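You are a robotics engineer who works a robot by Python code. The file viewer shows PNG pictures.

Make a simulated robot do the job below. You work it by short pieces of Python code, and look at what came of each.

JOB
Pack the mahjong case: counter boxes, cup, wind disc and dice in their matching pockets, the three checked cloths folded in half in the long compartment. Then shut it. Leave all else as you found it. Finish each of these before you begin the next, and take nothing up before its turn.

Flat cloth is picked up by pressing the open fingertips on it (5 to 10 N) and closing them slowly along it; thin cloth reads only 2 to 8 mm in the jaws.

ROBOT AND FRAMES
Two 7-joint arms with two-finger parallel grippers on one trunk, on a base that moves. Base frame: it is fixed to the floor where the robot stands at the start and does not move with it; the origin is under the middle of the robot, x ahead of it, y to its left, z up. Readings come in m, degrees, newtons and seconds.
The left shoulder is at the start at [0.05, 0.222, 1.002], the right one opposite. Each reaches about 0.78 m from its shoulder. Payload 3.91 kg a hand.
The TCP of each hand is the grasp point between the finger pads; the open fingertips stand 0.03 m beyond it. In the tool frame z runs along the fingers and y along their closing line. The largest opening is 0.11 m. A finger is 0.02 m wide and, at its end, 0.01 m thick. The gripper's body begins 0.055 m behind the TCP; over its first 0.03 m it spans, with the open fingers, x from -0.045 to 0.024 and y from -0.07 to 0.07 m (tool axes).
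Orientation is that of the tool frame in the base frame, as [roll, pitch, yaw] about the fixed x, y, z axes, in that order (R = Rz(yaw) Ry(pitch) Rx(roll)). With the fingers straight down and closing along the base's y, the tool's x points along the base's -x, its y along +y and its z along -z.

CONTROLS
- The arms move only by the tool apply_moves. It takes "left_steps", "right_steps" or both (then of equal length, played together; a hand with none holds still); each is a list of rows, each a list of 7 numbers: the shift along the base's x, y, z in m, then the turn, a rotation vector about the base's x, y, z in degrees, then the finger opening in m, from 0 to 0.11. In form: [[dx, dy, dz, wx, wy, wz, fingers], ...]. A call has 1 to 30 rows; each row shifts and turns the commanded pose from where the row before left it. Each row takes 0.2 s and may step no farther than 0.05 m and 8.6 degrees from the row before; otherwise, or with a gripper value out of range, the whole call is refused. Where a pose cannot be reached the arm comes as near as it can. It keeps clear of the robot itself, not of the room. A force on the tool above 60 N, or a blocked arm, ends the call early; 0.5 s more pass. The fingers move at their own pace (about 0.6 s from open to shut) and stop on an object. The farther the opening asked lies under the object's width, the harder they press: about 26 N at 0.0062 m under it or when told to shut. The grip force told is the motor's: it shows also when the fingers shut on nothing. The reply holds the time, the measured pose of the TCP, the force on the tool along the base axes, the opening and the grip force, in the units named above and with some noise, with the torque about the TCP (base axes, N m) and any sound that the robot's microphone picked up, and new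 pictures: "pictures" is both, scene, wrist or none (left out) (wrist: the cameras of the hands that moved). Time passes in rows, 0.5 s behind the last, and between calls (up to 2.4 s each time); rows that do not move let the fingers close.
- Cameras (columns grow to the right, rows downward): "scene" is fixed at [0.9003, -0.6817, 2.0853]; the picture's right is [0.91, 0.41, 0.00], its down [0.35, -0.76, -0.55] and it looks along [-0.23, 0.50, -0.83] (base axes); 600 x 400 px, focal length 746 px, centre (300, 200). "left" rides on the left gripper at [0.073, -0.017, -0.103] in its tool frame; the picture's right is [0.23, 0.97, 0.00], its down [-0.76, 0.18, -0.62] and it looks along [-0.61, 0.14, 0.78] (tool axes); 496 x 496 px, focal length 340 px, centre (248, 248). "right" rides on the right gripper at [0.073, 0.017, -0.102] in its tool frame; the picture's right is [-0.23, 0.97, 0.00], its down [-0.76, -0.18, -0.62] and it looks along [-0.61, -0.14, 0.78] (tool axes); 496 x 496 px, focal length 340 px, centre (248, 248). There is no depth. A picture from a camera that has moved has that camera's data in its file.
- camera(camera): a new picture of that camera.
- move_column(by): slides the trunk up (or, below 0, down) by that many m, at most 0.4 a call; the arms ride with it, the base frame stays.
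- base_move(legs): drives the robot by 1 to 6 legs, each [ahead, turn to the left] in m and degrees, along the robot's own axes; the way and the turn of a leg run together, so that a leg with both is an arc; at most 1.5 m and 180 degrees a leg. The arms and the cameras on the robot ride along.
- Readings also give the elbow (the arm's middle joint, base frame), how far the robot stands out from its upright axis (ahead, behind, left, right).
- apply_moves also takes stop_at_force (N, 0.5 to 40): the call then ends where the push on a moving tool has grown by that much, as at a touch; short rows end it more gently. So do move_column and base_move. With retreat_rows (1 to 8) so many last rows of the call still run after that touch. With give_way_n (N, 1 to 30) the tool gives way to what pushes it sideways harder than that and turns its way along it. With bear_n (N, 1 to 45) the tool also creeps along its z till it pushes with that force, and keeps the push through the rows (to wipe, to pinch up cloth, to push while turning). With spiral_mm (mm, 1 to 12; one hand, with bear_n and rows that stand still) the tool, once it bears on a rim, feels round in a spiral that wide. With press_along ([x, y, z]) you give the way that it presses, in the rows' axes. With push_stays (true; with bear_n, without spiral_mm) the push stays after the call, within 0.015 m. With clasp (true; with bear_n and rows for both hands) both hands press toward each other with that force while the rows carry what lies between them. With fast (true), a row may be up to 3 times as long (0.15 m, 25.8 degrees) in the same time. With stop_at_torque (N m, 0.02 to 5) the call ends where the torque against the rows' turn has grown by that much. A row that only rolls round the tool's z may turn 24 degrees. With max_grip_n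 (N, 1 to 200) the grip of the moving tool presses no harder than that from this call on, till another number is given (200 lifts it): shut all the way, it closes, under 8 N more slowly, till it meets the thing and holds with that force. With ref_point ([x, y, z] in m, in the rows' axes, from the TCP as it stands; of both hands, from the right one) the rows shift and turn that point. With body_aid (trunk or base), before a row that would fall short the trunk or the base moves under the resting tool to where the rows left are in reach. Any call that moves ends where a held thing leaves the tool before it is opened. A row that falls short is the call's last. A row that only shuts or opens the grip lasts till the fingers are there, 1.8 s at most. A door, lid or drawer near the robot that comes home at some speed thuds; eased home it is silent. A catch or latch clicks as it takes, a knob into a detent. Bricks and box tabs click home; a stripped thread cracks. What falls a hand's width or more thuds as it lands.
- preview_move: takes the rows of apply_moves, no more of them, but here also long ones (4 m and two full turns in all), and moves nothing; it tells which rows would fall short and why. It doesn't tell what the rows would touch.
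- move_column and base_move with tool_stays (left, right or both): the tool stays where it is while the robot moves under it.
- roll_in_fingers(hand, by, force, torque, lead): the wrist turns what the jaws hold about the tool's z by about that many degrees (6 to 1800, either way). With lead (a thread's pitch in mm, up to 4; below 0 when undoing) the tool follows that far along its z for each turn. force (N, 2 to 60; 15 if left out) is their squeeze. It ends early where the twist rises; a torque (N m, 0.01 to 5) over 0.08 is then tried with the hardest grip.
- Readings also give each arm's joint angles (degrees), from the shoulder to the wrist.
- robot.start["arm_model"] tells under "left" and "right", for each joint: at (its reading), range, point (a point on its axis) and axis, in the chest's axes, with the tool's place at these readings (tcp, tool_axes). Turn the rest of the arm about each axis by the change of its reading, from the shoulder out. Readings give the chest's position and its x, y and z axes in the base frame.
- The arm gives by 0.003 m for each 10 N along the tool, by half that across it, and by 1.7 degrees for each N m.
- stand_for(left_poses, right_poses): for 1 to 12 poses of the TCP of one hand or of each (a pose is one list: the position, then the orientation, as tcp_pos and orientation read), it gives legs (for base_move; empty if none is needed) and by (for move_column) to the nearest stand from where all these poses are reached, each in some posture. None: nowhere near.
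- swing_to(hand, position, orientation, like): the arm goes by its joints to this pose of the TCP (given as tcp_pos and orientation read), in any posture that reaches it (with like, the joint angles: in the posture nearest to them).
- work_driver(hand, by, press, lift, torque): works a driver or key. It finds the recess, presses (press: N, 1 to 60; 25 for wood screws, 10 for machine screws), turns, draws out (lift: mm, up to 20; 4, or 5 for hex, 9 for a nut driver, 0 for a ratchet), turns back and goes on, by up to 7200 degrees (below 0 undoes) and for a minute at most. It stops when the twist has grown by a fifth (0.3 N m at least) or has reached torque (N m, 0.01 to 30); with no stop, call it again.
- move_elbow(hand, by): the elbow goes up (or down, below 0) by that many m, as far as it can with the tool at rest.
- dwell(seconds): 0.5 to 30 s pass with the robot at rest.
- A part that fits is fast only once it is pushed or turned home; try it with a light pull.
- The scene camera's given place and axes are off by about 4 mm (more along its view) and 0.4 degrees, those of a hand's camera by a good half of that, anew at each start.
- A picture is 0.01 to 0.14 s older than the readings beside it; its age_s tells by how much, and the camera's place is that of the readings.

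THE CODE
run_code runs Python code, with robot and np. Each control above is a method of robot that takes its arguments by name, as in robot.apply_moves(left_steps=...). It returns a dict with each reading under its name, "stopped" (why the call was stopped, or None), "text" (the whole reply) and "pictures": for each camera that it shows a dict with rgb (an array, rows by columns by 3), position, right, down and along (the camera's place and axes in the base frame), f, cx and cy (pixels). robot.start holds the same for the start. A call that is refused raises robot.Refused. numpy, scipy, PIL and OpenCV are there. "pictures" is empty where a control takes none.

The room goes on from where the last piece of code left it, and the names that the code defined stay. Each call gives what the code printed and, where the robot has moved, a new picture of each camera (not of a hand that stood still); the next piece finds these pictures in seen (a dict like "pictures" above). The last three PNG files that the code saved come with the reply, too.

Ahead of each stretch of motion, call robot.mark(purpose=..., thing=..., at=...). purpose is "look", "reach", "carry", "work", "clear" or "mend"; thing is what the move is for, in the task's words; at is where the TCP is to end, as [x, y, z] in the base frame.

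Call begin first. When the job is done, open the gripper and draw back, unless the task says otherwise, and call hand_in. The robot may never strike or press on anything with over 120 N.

Request:
begin()

```text
The code runs in /workdir/runs/start0.
time_s: 0.0
left_tcp_pos: [0.4444, 0.1033, 1.1348]
left_orientation: [180.0, 0.1, -180.0]
left_contact_force: [0.0, 0.0, 0.0]
left_torque: [0.0, 0.0, 0.0]
left_grip_width: 0.1101
left_finger_force: 0.0
left_joint angles: [148.5, 10.5, -129.2, 61.7, -31.1, 102.2, -143.2]
left_elbow: [0.215, 0.261, 1.247]
right_tcp_pos: [0.3048, -0.1533, 1.2195]
right_orientation: [179.9, -0.1, 179.9]
right_contact_force: [0.0, 0.0, 0.0]
right_torque: [0.0, 0.0, 0.0]
right_grip_width: 0.1101
right_finger_force: 0.0
right_joint angles: [167.1, 24.2, -122.3, 76.1, -26.3, 115.2, -134.0]
right_elbow: [0.123, -0.329, 1.271]
trunk travel left (down, up): [-0.244, 0.239]
robot x, y, heading: [0.0011, -0.0004, 0.0]
stands out: [0.49, 0.29, 0.34, 0.4]
chest position: [-0.0, -0.0, 1.0018]
chest axes: [[1.0, 0.0, 0.0], [0.0, 1.0, 0.0], [0.0, 0.0, 1.0]]
at 0 s; pictures: scene, right, left
```

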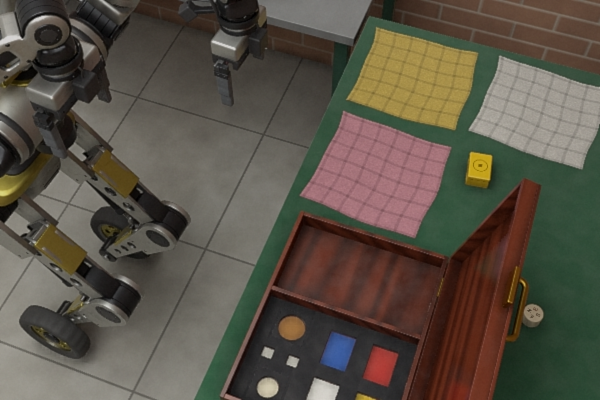

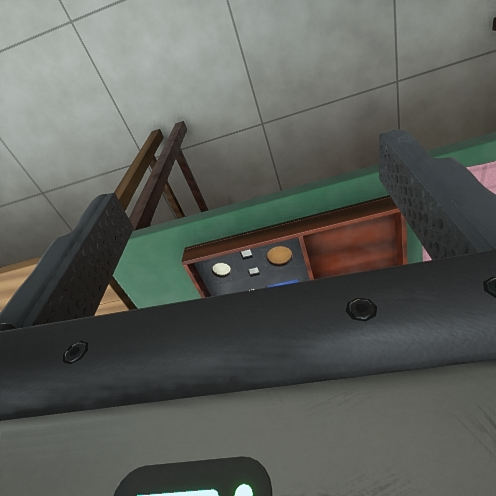

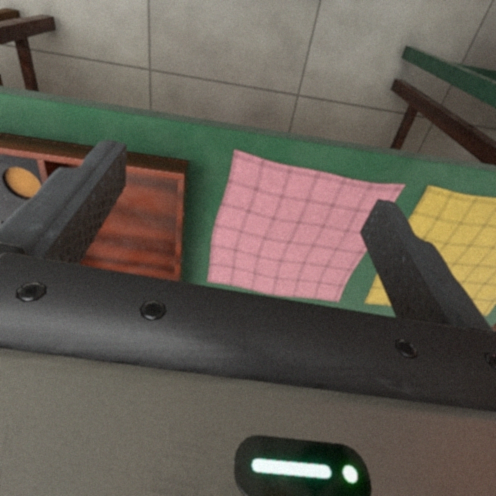

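```python
import numpy as np, cv2
from PIL import Image
print(robot.start.keys())
for k,v in robot.start['pictures'].items():
    print(k,{a:(b if a!='rgb' else b.shape) for a,b in v.items()})
print(robot.start['arm_model'])
def save(p,name,s=2,crop=None):
    im=p['rgb'] if isinstance(p,dict) else p
    im=np.asarray(im).astype(np.uint8)
    if crop: im=im[crop[1]:crop[3],crop[0]:crop[2]]
    im=cv2.resize(im,None,fx=s,fy=s,interpolation=cv2.INTER_CUBIC)
    Image.fromarray(im).save(name)
P0=robot.start['pictures']
save(P0['scene'],'s.png',3)
save(P0['left'],'l.png',2)
save(P0['right'],'r.png',2)
```

```text
dict_keys(['stopped', 'text', 'time_s', 'left_tcp_pos', 'left_orientation', 'left_contact_force', 'left_torque', 'left_grip_width', 'left_finger_force', 'left_joint angles', 'left_elbow', 'right_tcp_pos', 'right_orientation', 'right_contact_force', 'right_torque', 'right_grip_width', 'right_finger_force', 'right_joint angles', 'right_elbow', 'trunk travel left (down, up)', 'robot x, y, heading', 'stands out', 'chest position', 'chest axes', 'pictures', 'arm_model'])
scene {'position': array([ 0.9003, -0.6817,  2.0853]), 'right': array([0.9098, 0.415 , 0.    ]), 'down': array([ 0.3452, -0.7569, -0.5549]), 'along': array([-0.2303,  0.5049, -0.8319]), 'f': 746.4, 'cx': 300.0, 'cy': 200.0, 'age_s': 0.065, 'rgb': (400, 600, 3)}
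right {'position': array([ 0.2314, -0.1355,  1.3221]), 'right': array([0.2296, 0.9733, 0.0021]), 'down': array([ 0.7621, -0.1811,  0.6216]), 'along': array([ 0.6053, -0.1411, -0.7833]), 'f': 339.8, 'cx': 248.0, 'cy': 248.0, 'age_s': 0.04, 'rgb': (496, 496, 3)}
left {'position': array([0.3707, 0.0861, 1.2388]), 'right': array([-2.270e-01,  9.739e-01, -2.000e-04]), 'down': array([0.7609, 0.1774, 0.6242]), 'along': array([ 0.6079,  0.1416, -0.7813]), 'f': 339.8, 'cx': 248.0, 'cy': 248.0, 'age_s': 0.021, 'rgb': (496, 496, 3)}
{'left': {'at': [148.45, 10.53, -129.18, 61.73, -31.06, 102.16, -143.24], 'range': [[-66.0, 170.0], [-23.0, 147.0], [-147.0, 147.0], [2.0, 144.0], [-164.0, 164.0], [-115.0, 115.0], [-172.0, 172.0]], 'point': [[0.05, 0.1578, 0.0], [0.05, 0.2222, 0.0], [0.0959, 0.2386, 0.0748], [0.2153, 0.2614, 0.2451], [0.2908, 0.2179, 0.2814], [0.4441, 0.1034, 0.323], [0.4442, 0.1034, 0.268]], 'axis': [[0.0, -1.0, 0.0], [-0.8522, 0.0, 0.5232], [-0.5144, -0.1827, -0.8379], [0.6002, 0.6211, -0.5039], [-0.7831, 0.5847, -0.212], [0.5982, 0.8013, 0.0003], [-0.0013, 0.0006, 1.0]], 'slides': [False, False, False, False, False, False, False], 'tcp': [0.4444, 0.1033, 0.133], 'tool_axes': [[-1.0, -0.0004, -0.0013], [-0.0004, 1.0, -0.0006], [0.0013, -0.0006, -1.0]]}, 'right': {'at': [167.09, 24.25, -122.33, 76.13, -26.28, 115.18, -133.96], 'range': [[-66.0, 170.0], [-23.0, 147.0], [-147.0, 147.0], [2.0, 144.0], [-164.0, 164.0], [-115.0, 115.0], [-172.0, 172.0]], 'point': [[0.05, -0.1578, 0.0], [0.05, -0.2222, 0.0], [0.0682, -0.2589, 0.0793], [0.1226, -0.3291, 0.2689], [0.1817, -0.2809, 0.3243], [0.3051, -0.1537, 0.4076], [0.305, -0.1536, 0.3526]], 'axis': [[0.0, -1.0, 0.0], [0.9747, 0.0, -0.2233], [0.2036, -0.4107, 0.8887], [-0.7746, 0.4876, 0.4028], [0.6301, 0.6495, 0.4255], [-0.7185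, 0.6955, 0.0024], [-0.0017, 0.0017, -1.0]], 'slides': [False, False, False, False, False, False, False], 'tcp': [0.3048, -0.1533, 0.2176], 'tool_axes': [[-1.0, 0.0018, 0.0017], [0.0018, 1.0, 0.0017], [-0.0017, 0.0017, -1.0]]}}
at 0 s; pictures: s.png, l.png, r.png
```

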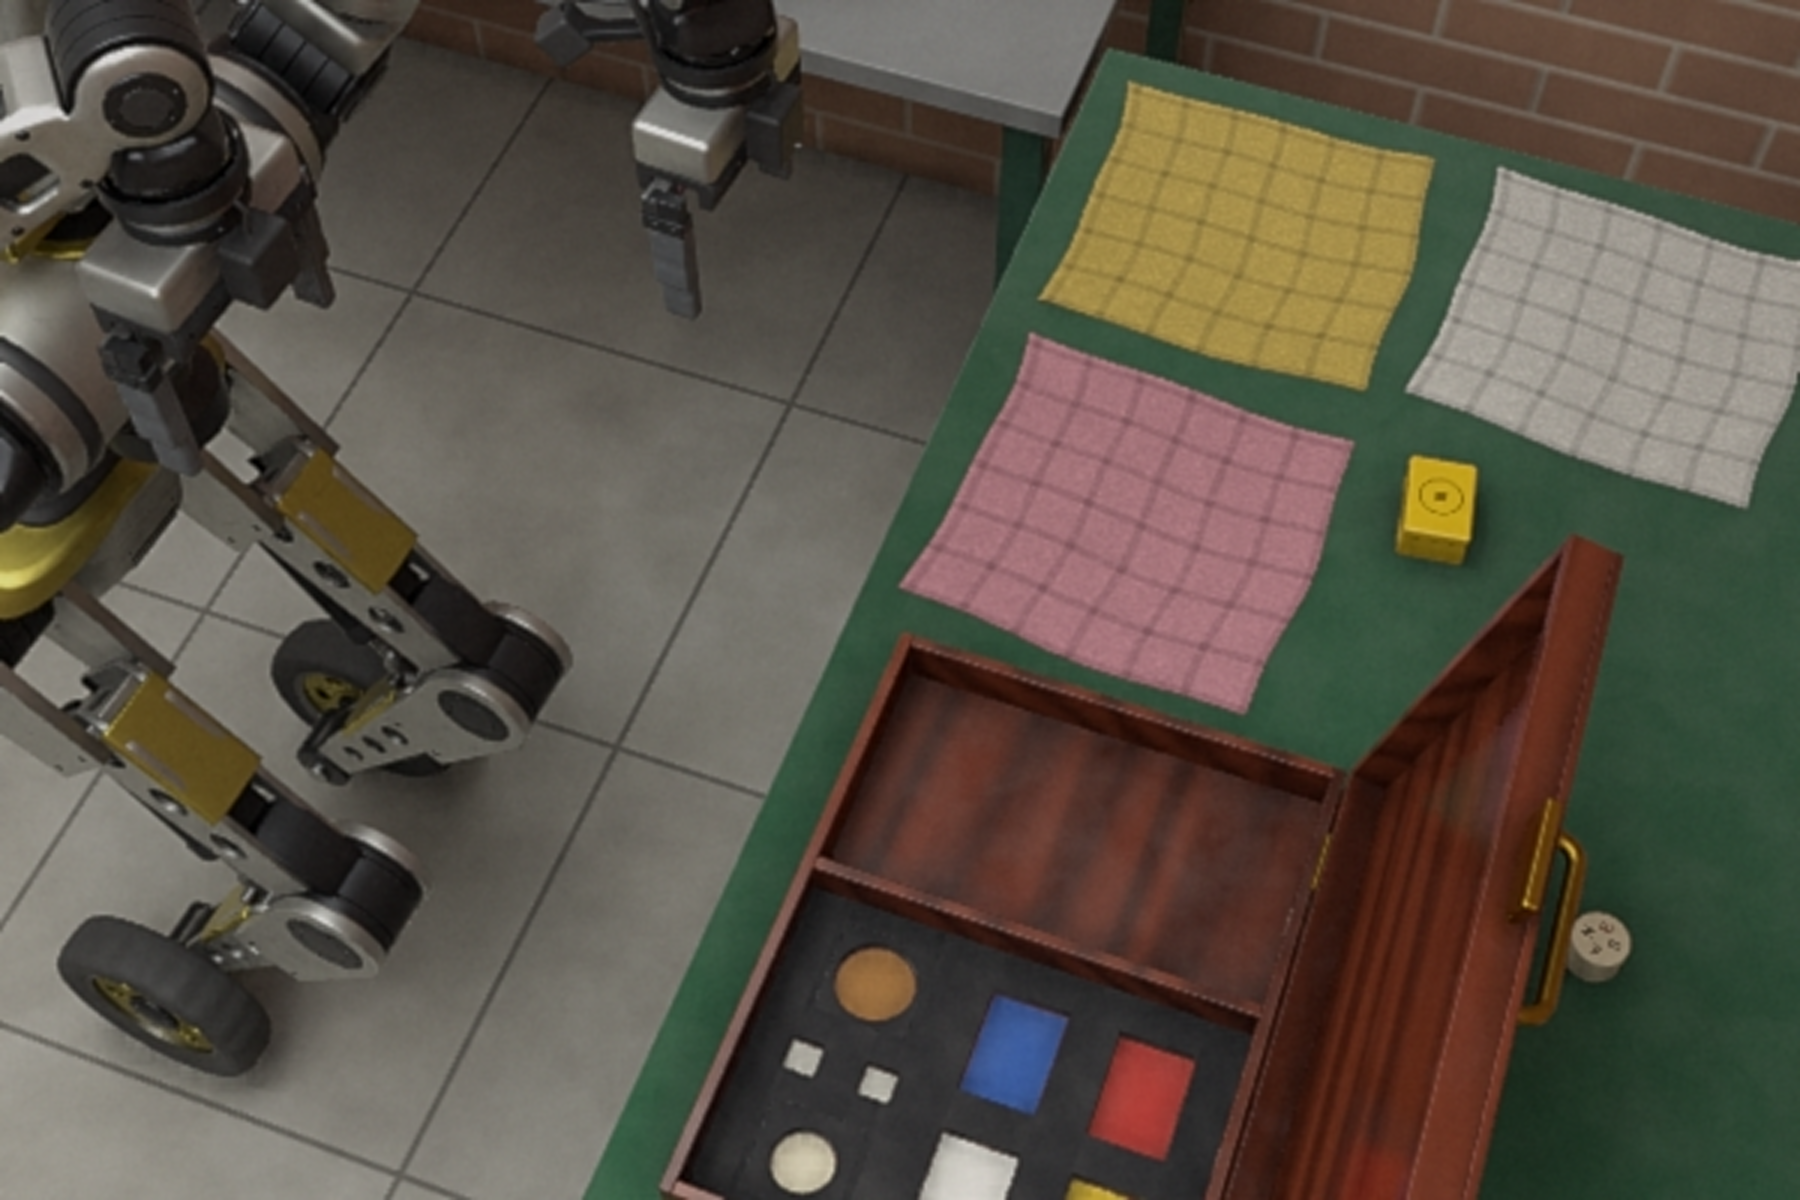

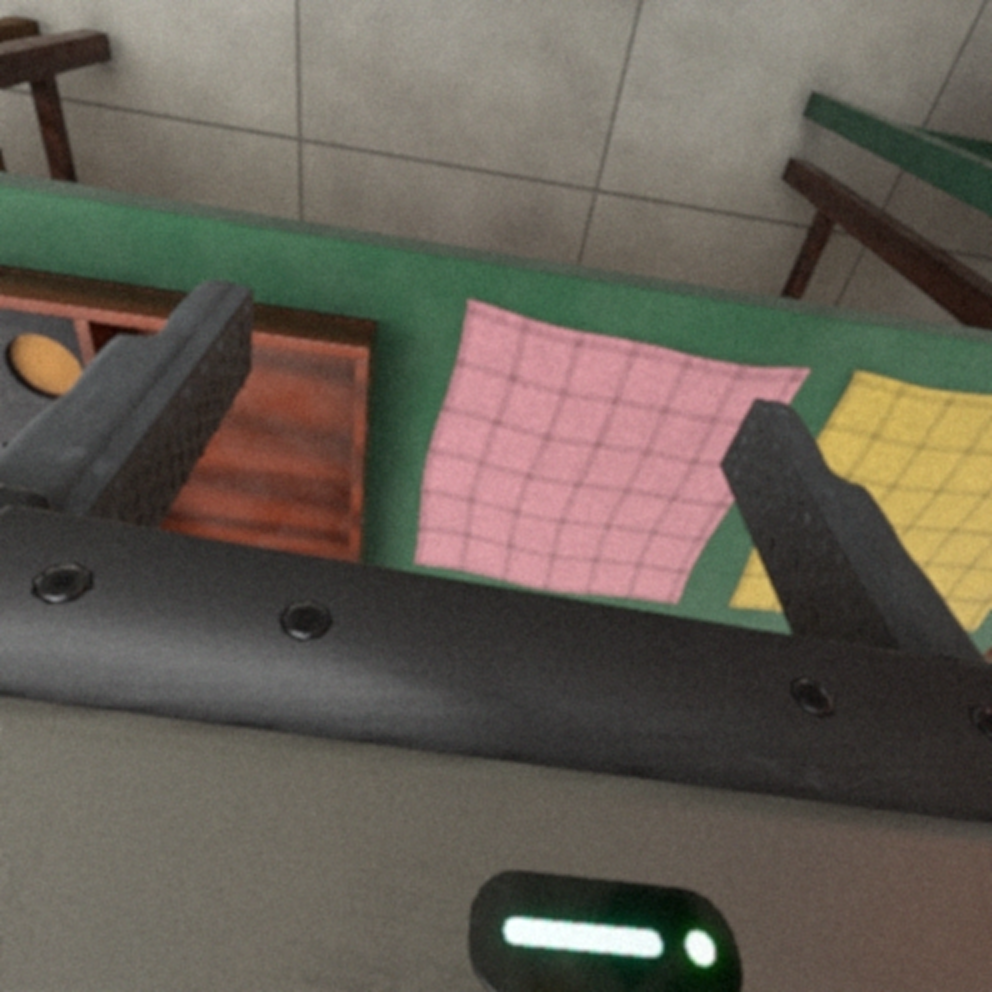

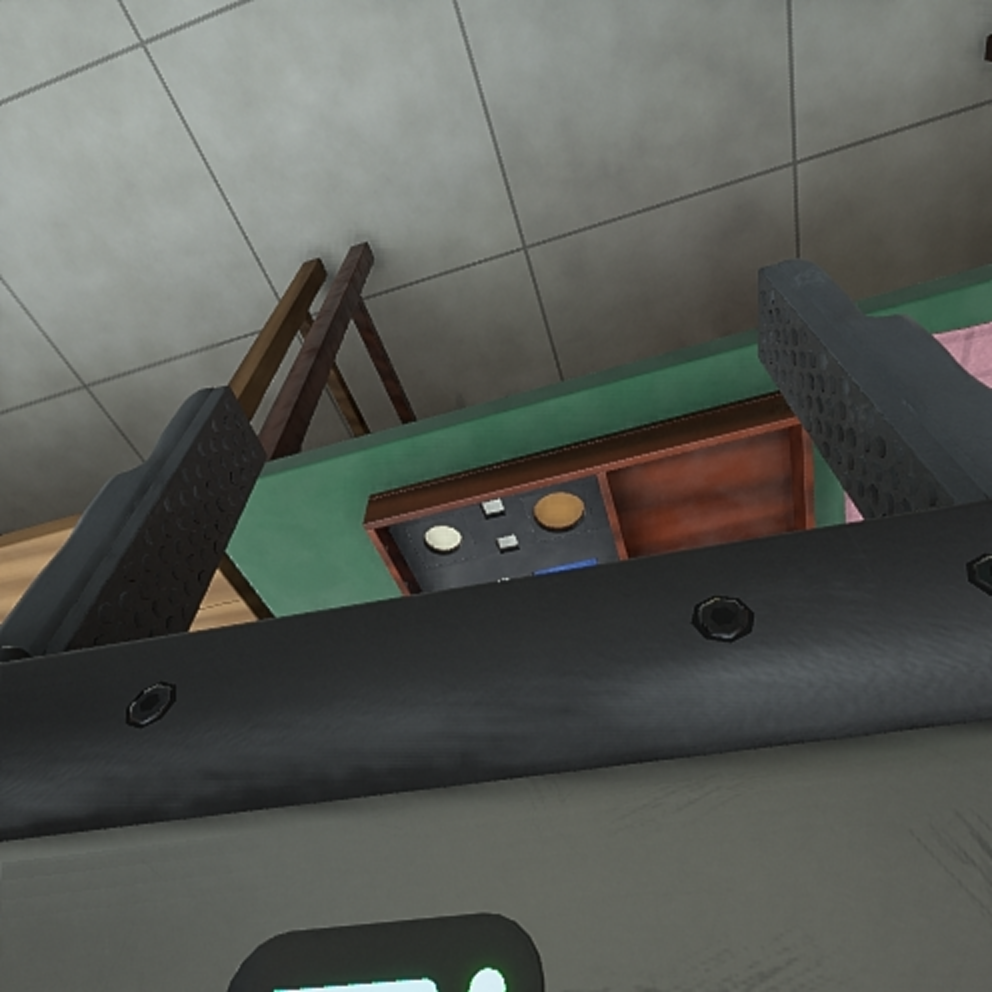

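```python
def ray(p,u,v):
    d=np.array(p['along'])+np.array(p['right'])*(u-p['cx'])/p['f']+np.array(p['down'])*(v-p['cy'])/p['f']
    return np.array(p['position']),d/np.linalg.norm(d)
def onz(p,u,v,z):
    o,d=ray(p,u,v); return o+d*(z-o[2])/d[2]
def tri(*obs):
    A=np.zeros((3,3));b=np.zeros(3);R=[]
    for p,u,v in obs:
        o,d=ray(p,u,v);M=np.eye(3)-np.outer(d,d);A+=M;b+=M@o;R.append((M,o))
    x=np.linalg.solve(A,b)
    return x,[round(float(np.linalg.norm(M@(x-o))),4) for M,o in R]
def proj(p,X):
    d=np.array(X)-np.array(p['position']);z=d@np.array(p['along'])
    return np.array([p['cx']+p['f']*(d@np.array(p['right']))/z,p['cy']+p['f']*(d@np.array(p['down']))/z])
np.set_printoptions(precision=4,suppress=True,linewidth=160)
S,L,R_=P0['scene'],P0['left'],P0['right']
print('pink near right',tri((S,901/3,586/3),(L,469/2,299/2)))
print('pink near left',tri((S,1031/3,334/3),(L,809/2,368/2)))
print('pink far right',tri((S,1246/3,713/3),(L,416/2,563/2)))
print('pink far left',tri((S,1354/3,441/3),(L,678/2,603/2)))
print('yel near right',tri((S,1040/3,298/3),(L,857/2,371/2)))
print('case near left top',tri((S,905/3,634/3),(L,368/2,347/2)))
print('cup pocket',tri((S,876/3,984/3),(R_,560/2,511/2),(L,45/2,365/2)))
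print('disc pocket',tri((S,803/3,1162/3),(R_,443/2,539/2)))
print('die1',tri((S,804/3,1057/3),(R_,493/2,508/2)))
print('die2',tri((S,878/3,1085/3),(R_,507/2,542/2)))
print('case near right top',tri((S,664/3,1190/3),(R_,364/2,524/2)))
```

```text
pink near right (array([0.5449, 0.1064, 0.8099]), [0.0035, 0.0035])
pink near left (array([0.5391, 0.3458, 0.8165]), [0.0016, 0.0016])
pink far right (array([0.7939, 0.1104, 0.8071]), [0.0029, 0.0029])
pink far left (array([0.7873, 0.3539, 0.811 ]), [0.0015, 0.0015])
yel near right (array([0.5326, 0.3775, 0.82  ]), [0.0011, 0.0011])
case near left top (array([0.5739, 0.0492, 0.8481]), [0.0035, 0.0035])
cup pocket (array([ 0.6556, -0.1705,  0.8144]), [0.0044, 0.0005, 0.0043])
disc pocket (array([ 0.662 , -0.2921,  0.8166]), [0.0018, 0.0018])
die1 (array([ 0.6342, -0.2339,  0.8173]), [0.0016, 0.0016])
die2 (array([ 0.6817, -0.2309,  0.8157]), [0.0017, 0.0017])
case near right top (array([ 0.6028, -0.3488,  0.8454]), [0.0013, 0.0013])
at 0 s; pictures: none, as the robot has not moved
```

```python
def avgcam(name,n=6):
    ims=[]
    for i in range(n):
        r=robot.camera(camera=name); p=r['pictures'][name]; ims.append(p['rgb'].astype(float))
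    p=dict(p); p['rgb']=np.mean(ims,0); return p
def topview(p,z,xr,yr,res=0.001,name=None,grid=0.05):
    xs=np.arange(xr[1],xr[0],-res); ys=np.arange(yr[1],yr[0],-res)
    X,Y=np.meshgrid(xs,ys,indexing='ij')
    D=np.stack([X,Y,np.full_like(X,z)],-1)-np.array(p['position'])
    zz=D@np.array(p['along'])
    U=p['cx']+p['f']*(D@np.array(p['right']))/zz; V=p['cy']+p['f']*(D@np.array(p['down']))/zz
    U[zz<=0]=-10
    im=cv2.remap(np.asarray(p['rgb']).astype(np.float32),(U-0.5).astype(np.float32),(V-0.5).astype(np.float32),cv2.INTER_CUBIC)
    im=np.clip(im,0,255).astype(np.uint8).copy()
    if name:
        o=im.copy()
        if grid:
            for x in np.arange(np.ceil(xr[0]/grid)*grid,xr[1],grid):
                r=int(round((xr[1]-x)/res)); cv2.line(o,(0,r),(14,r),(255,255,0),1); cv2.putText(o,'%.2f'%x,(16,r+4),0,0.4,(255,255,0),1)
                for y in np.arange(np.ceil(yr[0]/grid)*grid,yr[1],grid):
                    c=int(round((yr[1]-y)/res)); cv2.drawMarker(o,(c,r),(0,255,255),cv2.MARKER_CROSS,5,1)
            for y in np.arange(np.ceil(yr[0]/grid)*grid,yr[1],grid):
                c=int(round((yr[1]-y)/res)); cv2.line(o,(c,0),(c,14),(255,255,0),1); cv2.putText(o,'%.2f'%y,(c-15,26),0,0.4,(255,255,0),1)
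        Image.fromarray(o).save(name)
    return im
S=avgcam('scene')
print(robot.camera(camera='scene')['text'])
topview(S,0.81,(0.3,1.3),(-0.6,0.9),0.001,'t.png',0.1)
save(S,'s.png',5,(400,130,600,400))
```

```text
taken
at 0 s; pictures: t.png, s.png
```

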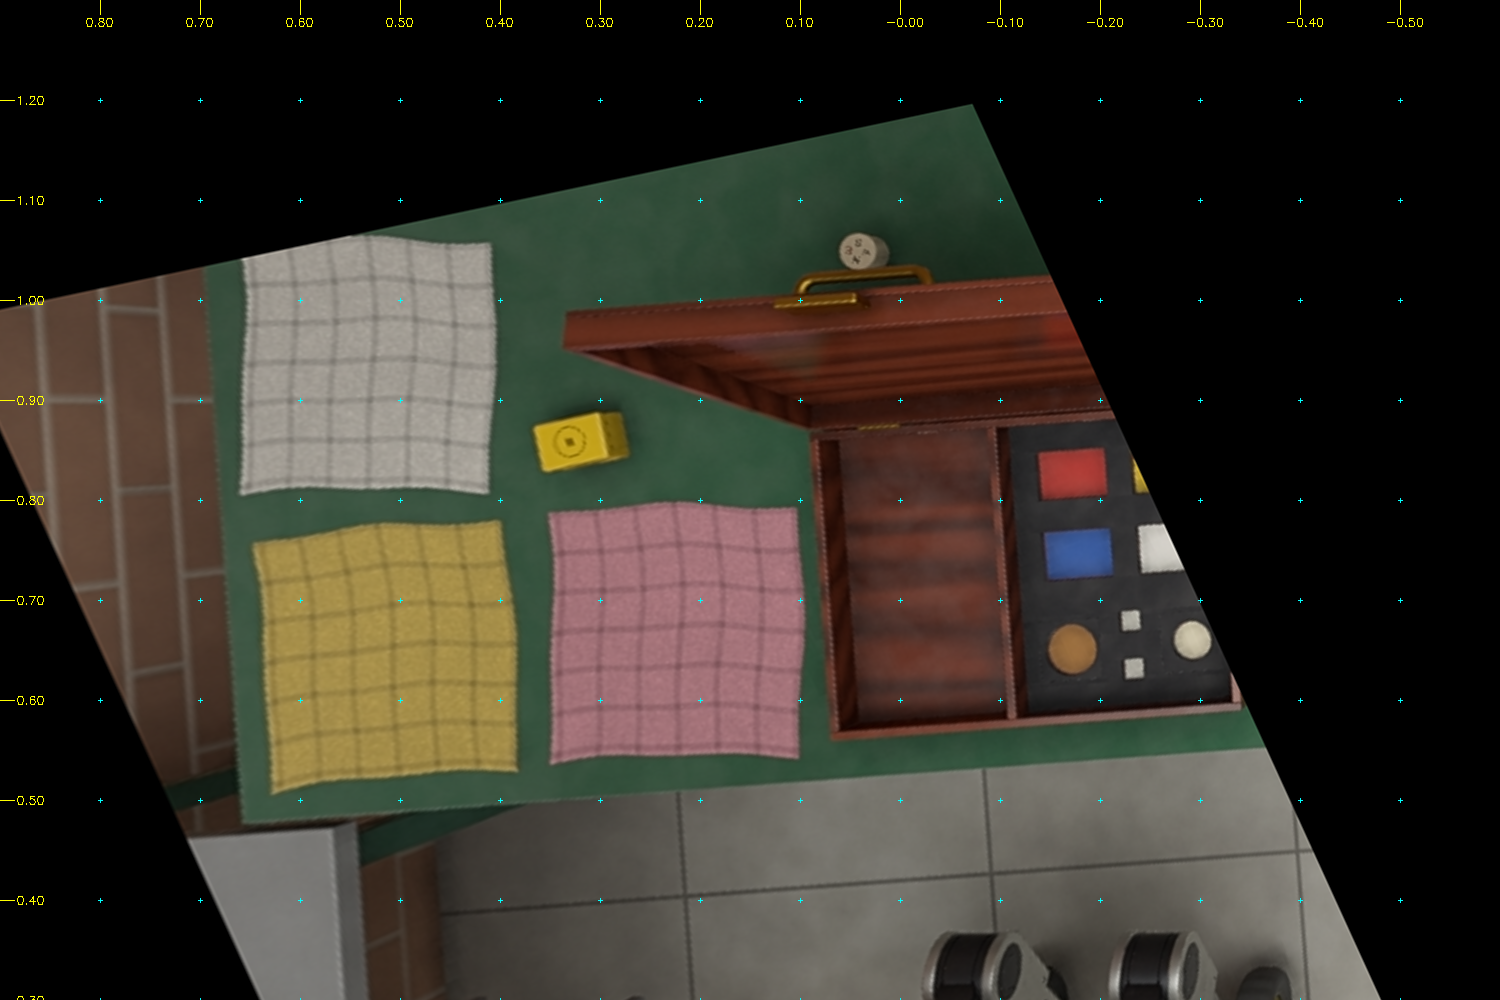

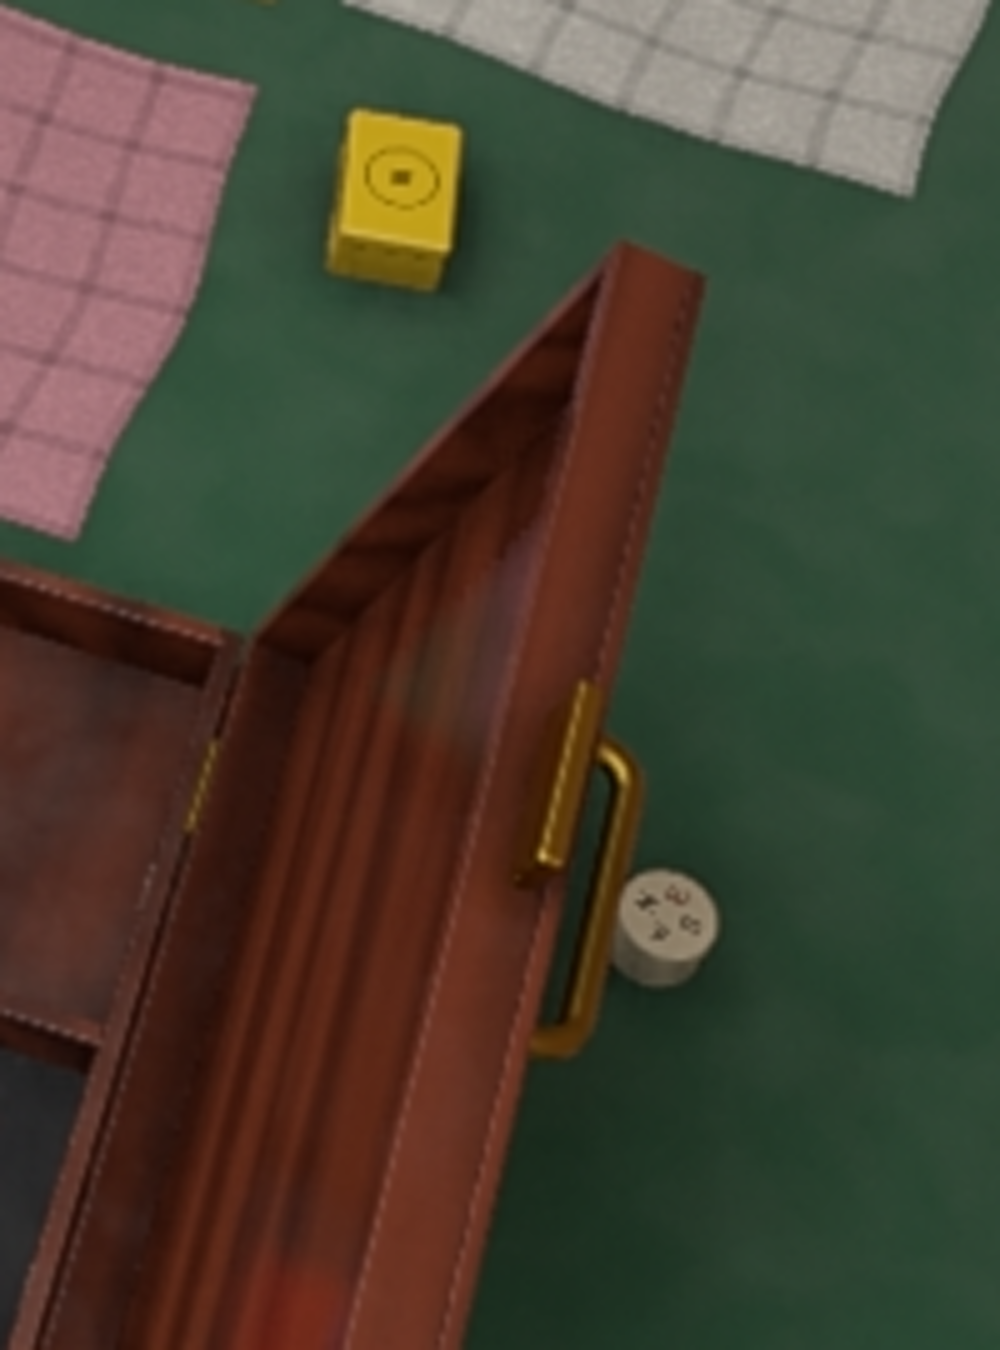

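```python
R_=avgcam('right',3); L=avgcam('left',4)
topview(R_,0.81,(0.2,1.1),(-1.1,0.4),0.001,'t.png',0.1)
topview(R_,0.0,(0.0,1.6),(-1.6,1.2),0.002,'t2.png',0.2)
topview(L,0.0,(0.0,1.6),(-1.2,1.6),0.002,'t3.png',0.2)
```

```text
at 0 s; pictures: t.png, t2.png, t3.png
```

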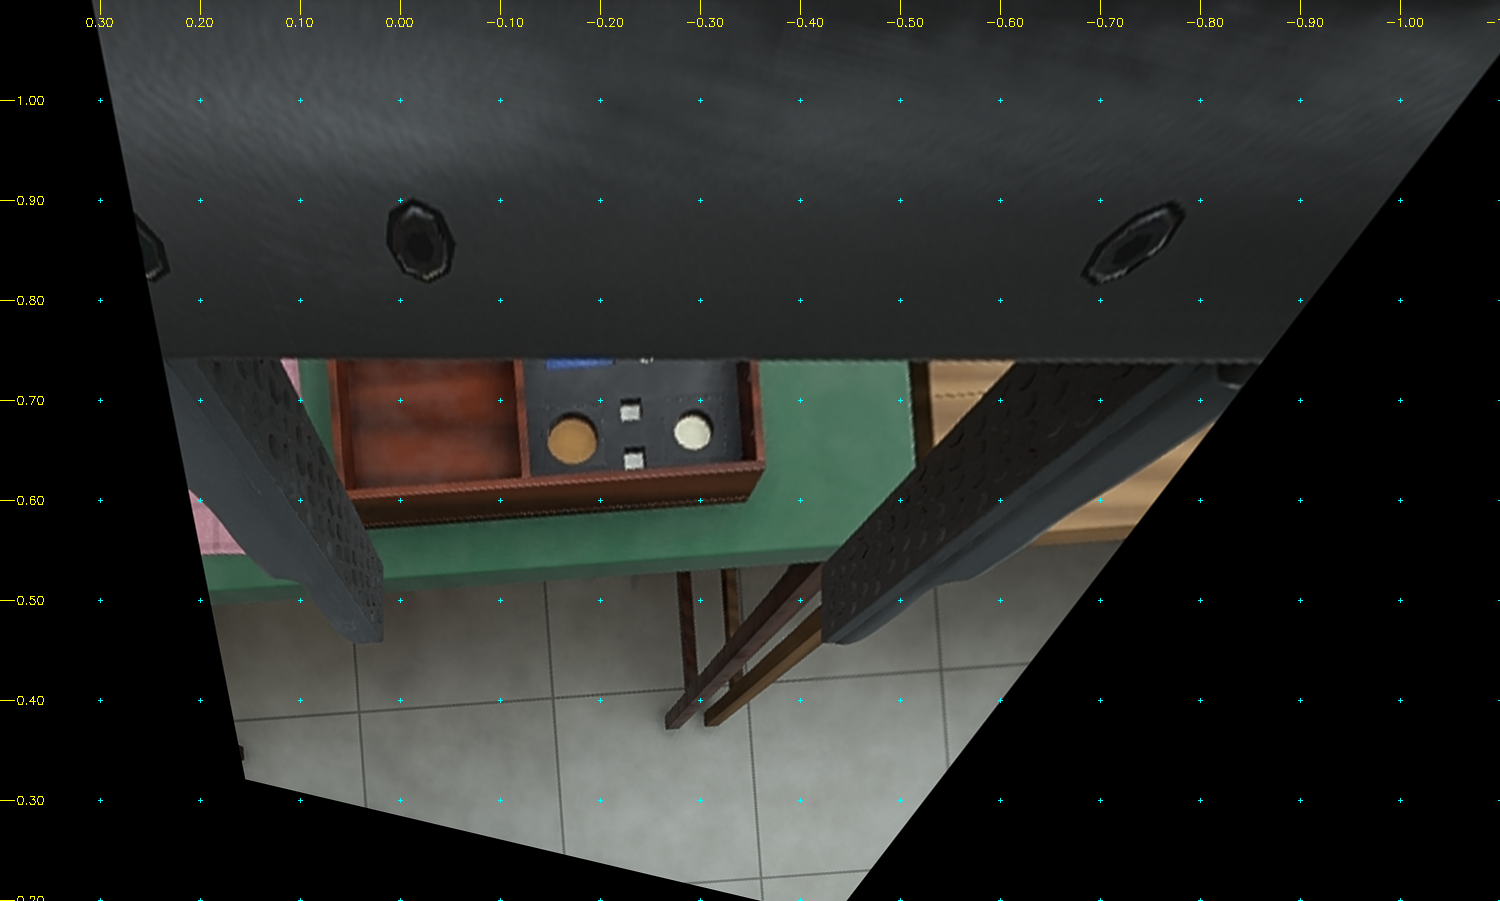

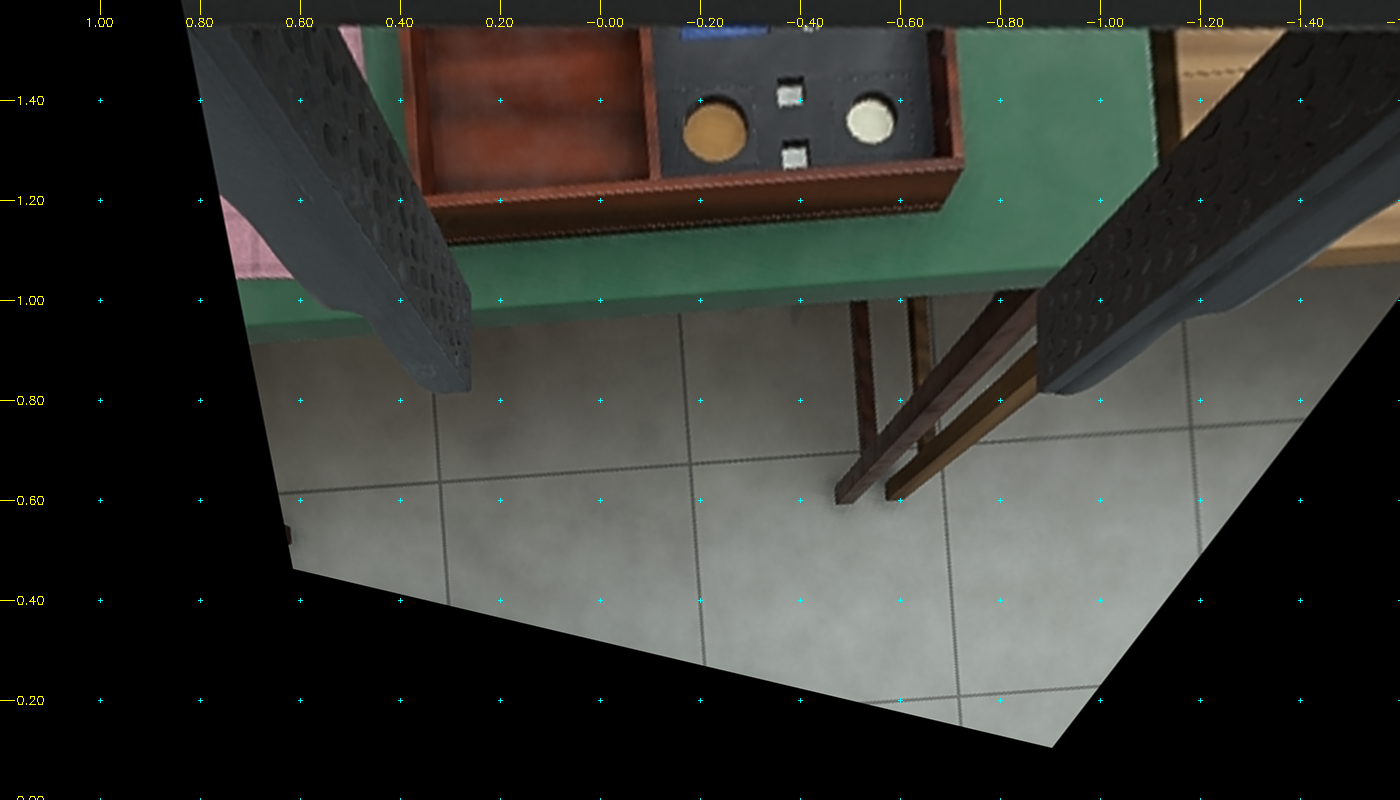

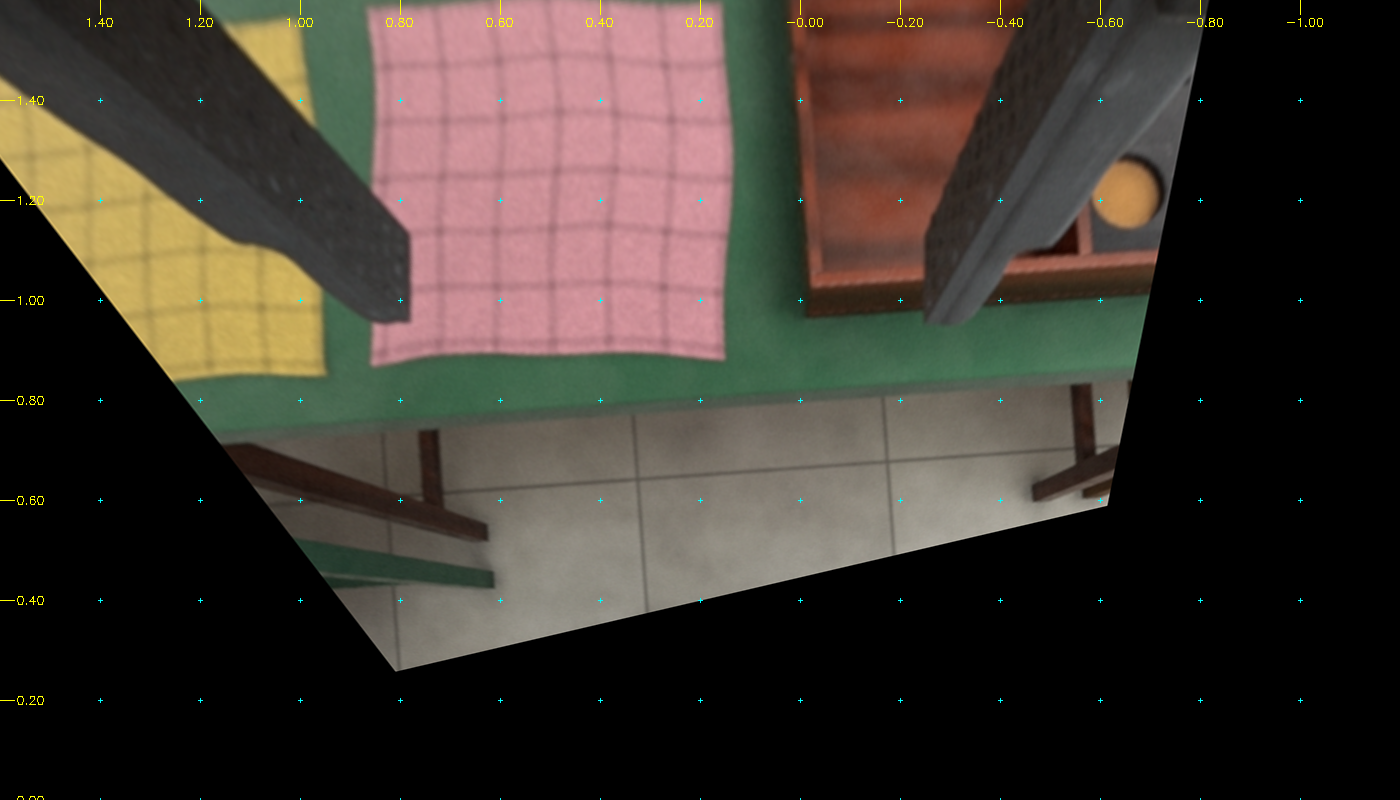

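```python
from scipy.spatial.transform import Rotation as Rot, Slerp
RD=np.diag([-1.,1,-1])
def Rz(a): return Rot.from_euler('z',a,degrees=True).as_matrix()
def Ry(a): return Rot.from_euler('y',a,degrees=True).as_matrix()
def Rx(a): return Rot.from_euler('x',a,degrees=True).as_matrix()
def ori(yaw=0,tilt=0,side=0): return Rz(yaw)@Ry(-tilt)@Rx(side)@RD
def rpy(R): return list(Rot.from_matrix(R).as_euler('xyz',degrees=True))
ST=dict(robot.start)
GRIP={'left':0.11,'right':0.11}
def upd(r):
    for k,v in r.items():
        if k not in('pictures',): ST[k]=v
    return r
def pose(h): return np.array(ST[h+'_tcp_pos'],float),Rot.from_euler('xyz',ST[h+'_orientation'],degrees=True).as_matrix()
def show(h=None):
    if ST.get('stopped'): print('STOPPED',ST['stopped'])
    for hh in ([h] if h else ['left','right']):
        print(hh,ST[hh+'_tcp_pos'],ST[hh+'_orientation'],'F',ST[hh+'_contact_force'],'w',ST[hh+'_grip_width'],ST[hh+'_finger_force'],'J',ST[hh+'_joint angles'],'el',ST[hh+'_elbow'])
    print('t',ST['time_s'],'base',ST['robot x, y, heading'],'chest',ST['chest position'])
    for l in ST['text'].split('\n'):
        if not any(l.startswith(s) for s in ('left_','right_','time_s','trunk tr','robot x','stands out','chest')): print('  >',l)
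def path(h,wps,step=0.04,rstep=7.5,start=None,n=None,blend=0.0):
    """wps: list of (pos,R or None,grip or None[,step]); returns list of absolute (p,R,g)"""
    p,R=start[:2] if start else pose(h); g=start[2] if start and len(start)>2 else GRIP[h]
    out=[]
    for w in wps:
        p1=np.array(w[0],float) if w[0] is not None else p; R1=w[1] if len(w)>1 and w[1] is not None else R; g1=w[2] if len(w)>2 and w[2] is not None else g
        st=w[3] if len(w)>3 else step
        rv=Rot.from_matrix(R1@R.T).as_rotvec()
        k=max(1,int(np.ceil(np.linalg.norm(p1-p)/st-1e-6)),int(np.ceil(np.degrees(np.linalg.norm(rv))/rstep-1e-6)))
        if n and len(wps)==1: k=max(k,n)
        for i in range(1,k+1):
            s=i/k; out.append((p+(p1-p)*s,Rot.from_rotvec(rv*s).as_matrix()@R,g1))
        p,R,g=p1,R1,g1
    return out
def torows(h,ab,start=None):
    p,R=start[:2] if start else pose(h); rows=[]
    for p1,R1,g in ab:
        rows.append([float(x) for x in list(p1-p)+list(Rot.from_matrix(R1@R.T).as_rotvec(degrees=True))+[g]]); p,R=p1,R1
    return rows
def run(left=None,right=None,pre=False,**kw):
    ab={k:list(v) for k,v in (('left',left),('right',right)) if v}
    n=max(len(v) for v in ab.values())
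    for k in ab: ab[k]+= [ab[k][-1]]*(n-len(ab[k]))
    rows={k:torows(k,v) for k,v in ab.items()}
    if pre:
        r=robot.preview_move(**{k+'_steps':v for k,v in rows.items()}); print(n,'rows:',r['text']); return r
    for i in range(0,n,30):
        r=upd(robot.apply_moves(**{k+'_steps':v[i:i+30] for k,v in rows.items()},**kw))
        for k in rows: GRIP[k]=rows[k][min(n,i+30)-1][6]
        if r['stopped']: break
    return r
def go(h,wps,pre=False,step=0.04,**kw):
    return run(**{h:path(h,wps,step)},pre=pre,**kw)
go('right',[([0.45,-0.36,1.27],ori(-12,22),0.11)],pre=True)
```

```text
7 rows: every row is in reach
at 0 s; pictures: scene
```

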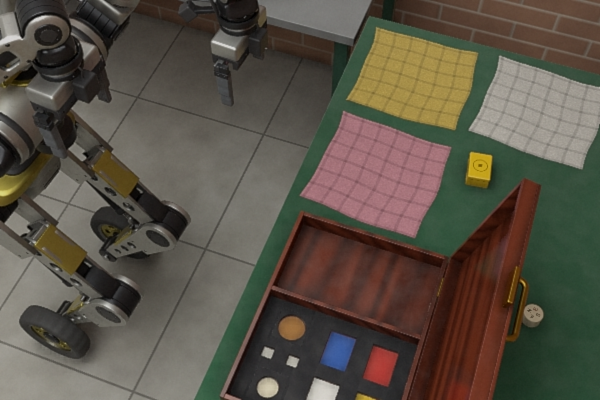

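```python
robot.mark(purpose='look',thing='counter boxes',at=[0.45,-0.40,1.27])
go('right',[([0.45,-0.40,1.27],ori(-5,22),0.11)]); show()
R1=avgcam('right',3); save(R1,'r.png',2)
topview(R1,0.81,(0.4,1.6),(-1.2,0.3),0.001,'t.png',0.1)
```

```text
left [0.4443, 0.1034, 1.1348] [180.0, 0.1, -180.0] F [-0.5, -0.6, 0.6] w 0.1101 0.1 J [148.5, 10.5, -129.2, 61.8, -31.1, 102.1, -143.2] el [0.215, 0.261, 1.247]
right [0.4335, -0.3725, 1.2635] [180.0, 19.6, 175.3] F [0.1, -0.3, 2.1] w 0.1101 0.1 J [154.6, 32.3, -121.5, 40.4, -63.9, 115.3, -172.5] el [0.171, -0.367, 1.233]
t 2.0 base [0.0011, -0.0004, 0.0] chest [-0.0, 0.0001, 1.0021]
  > right hand out of reach, approached as far as the arm can: row 8 (row 8: joint 6, 7 at its end (1 is at the shoulder); short by 0.033 m and 2.0 degrees)
  > right joints allow a turn about the tool's z of: [350.0, 0.0]
at 2 s; pictures: scene, right, r.png, t.png
```

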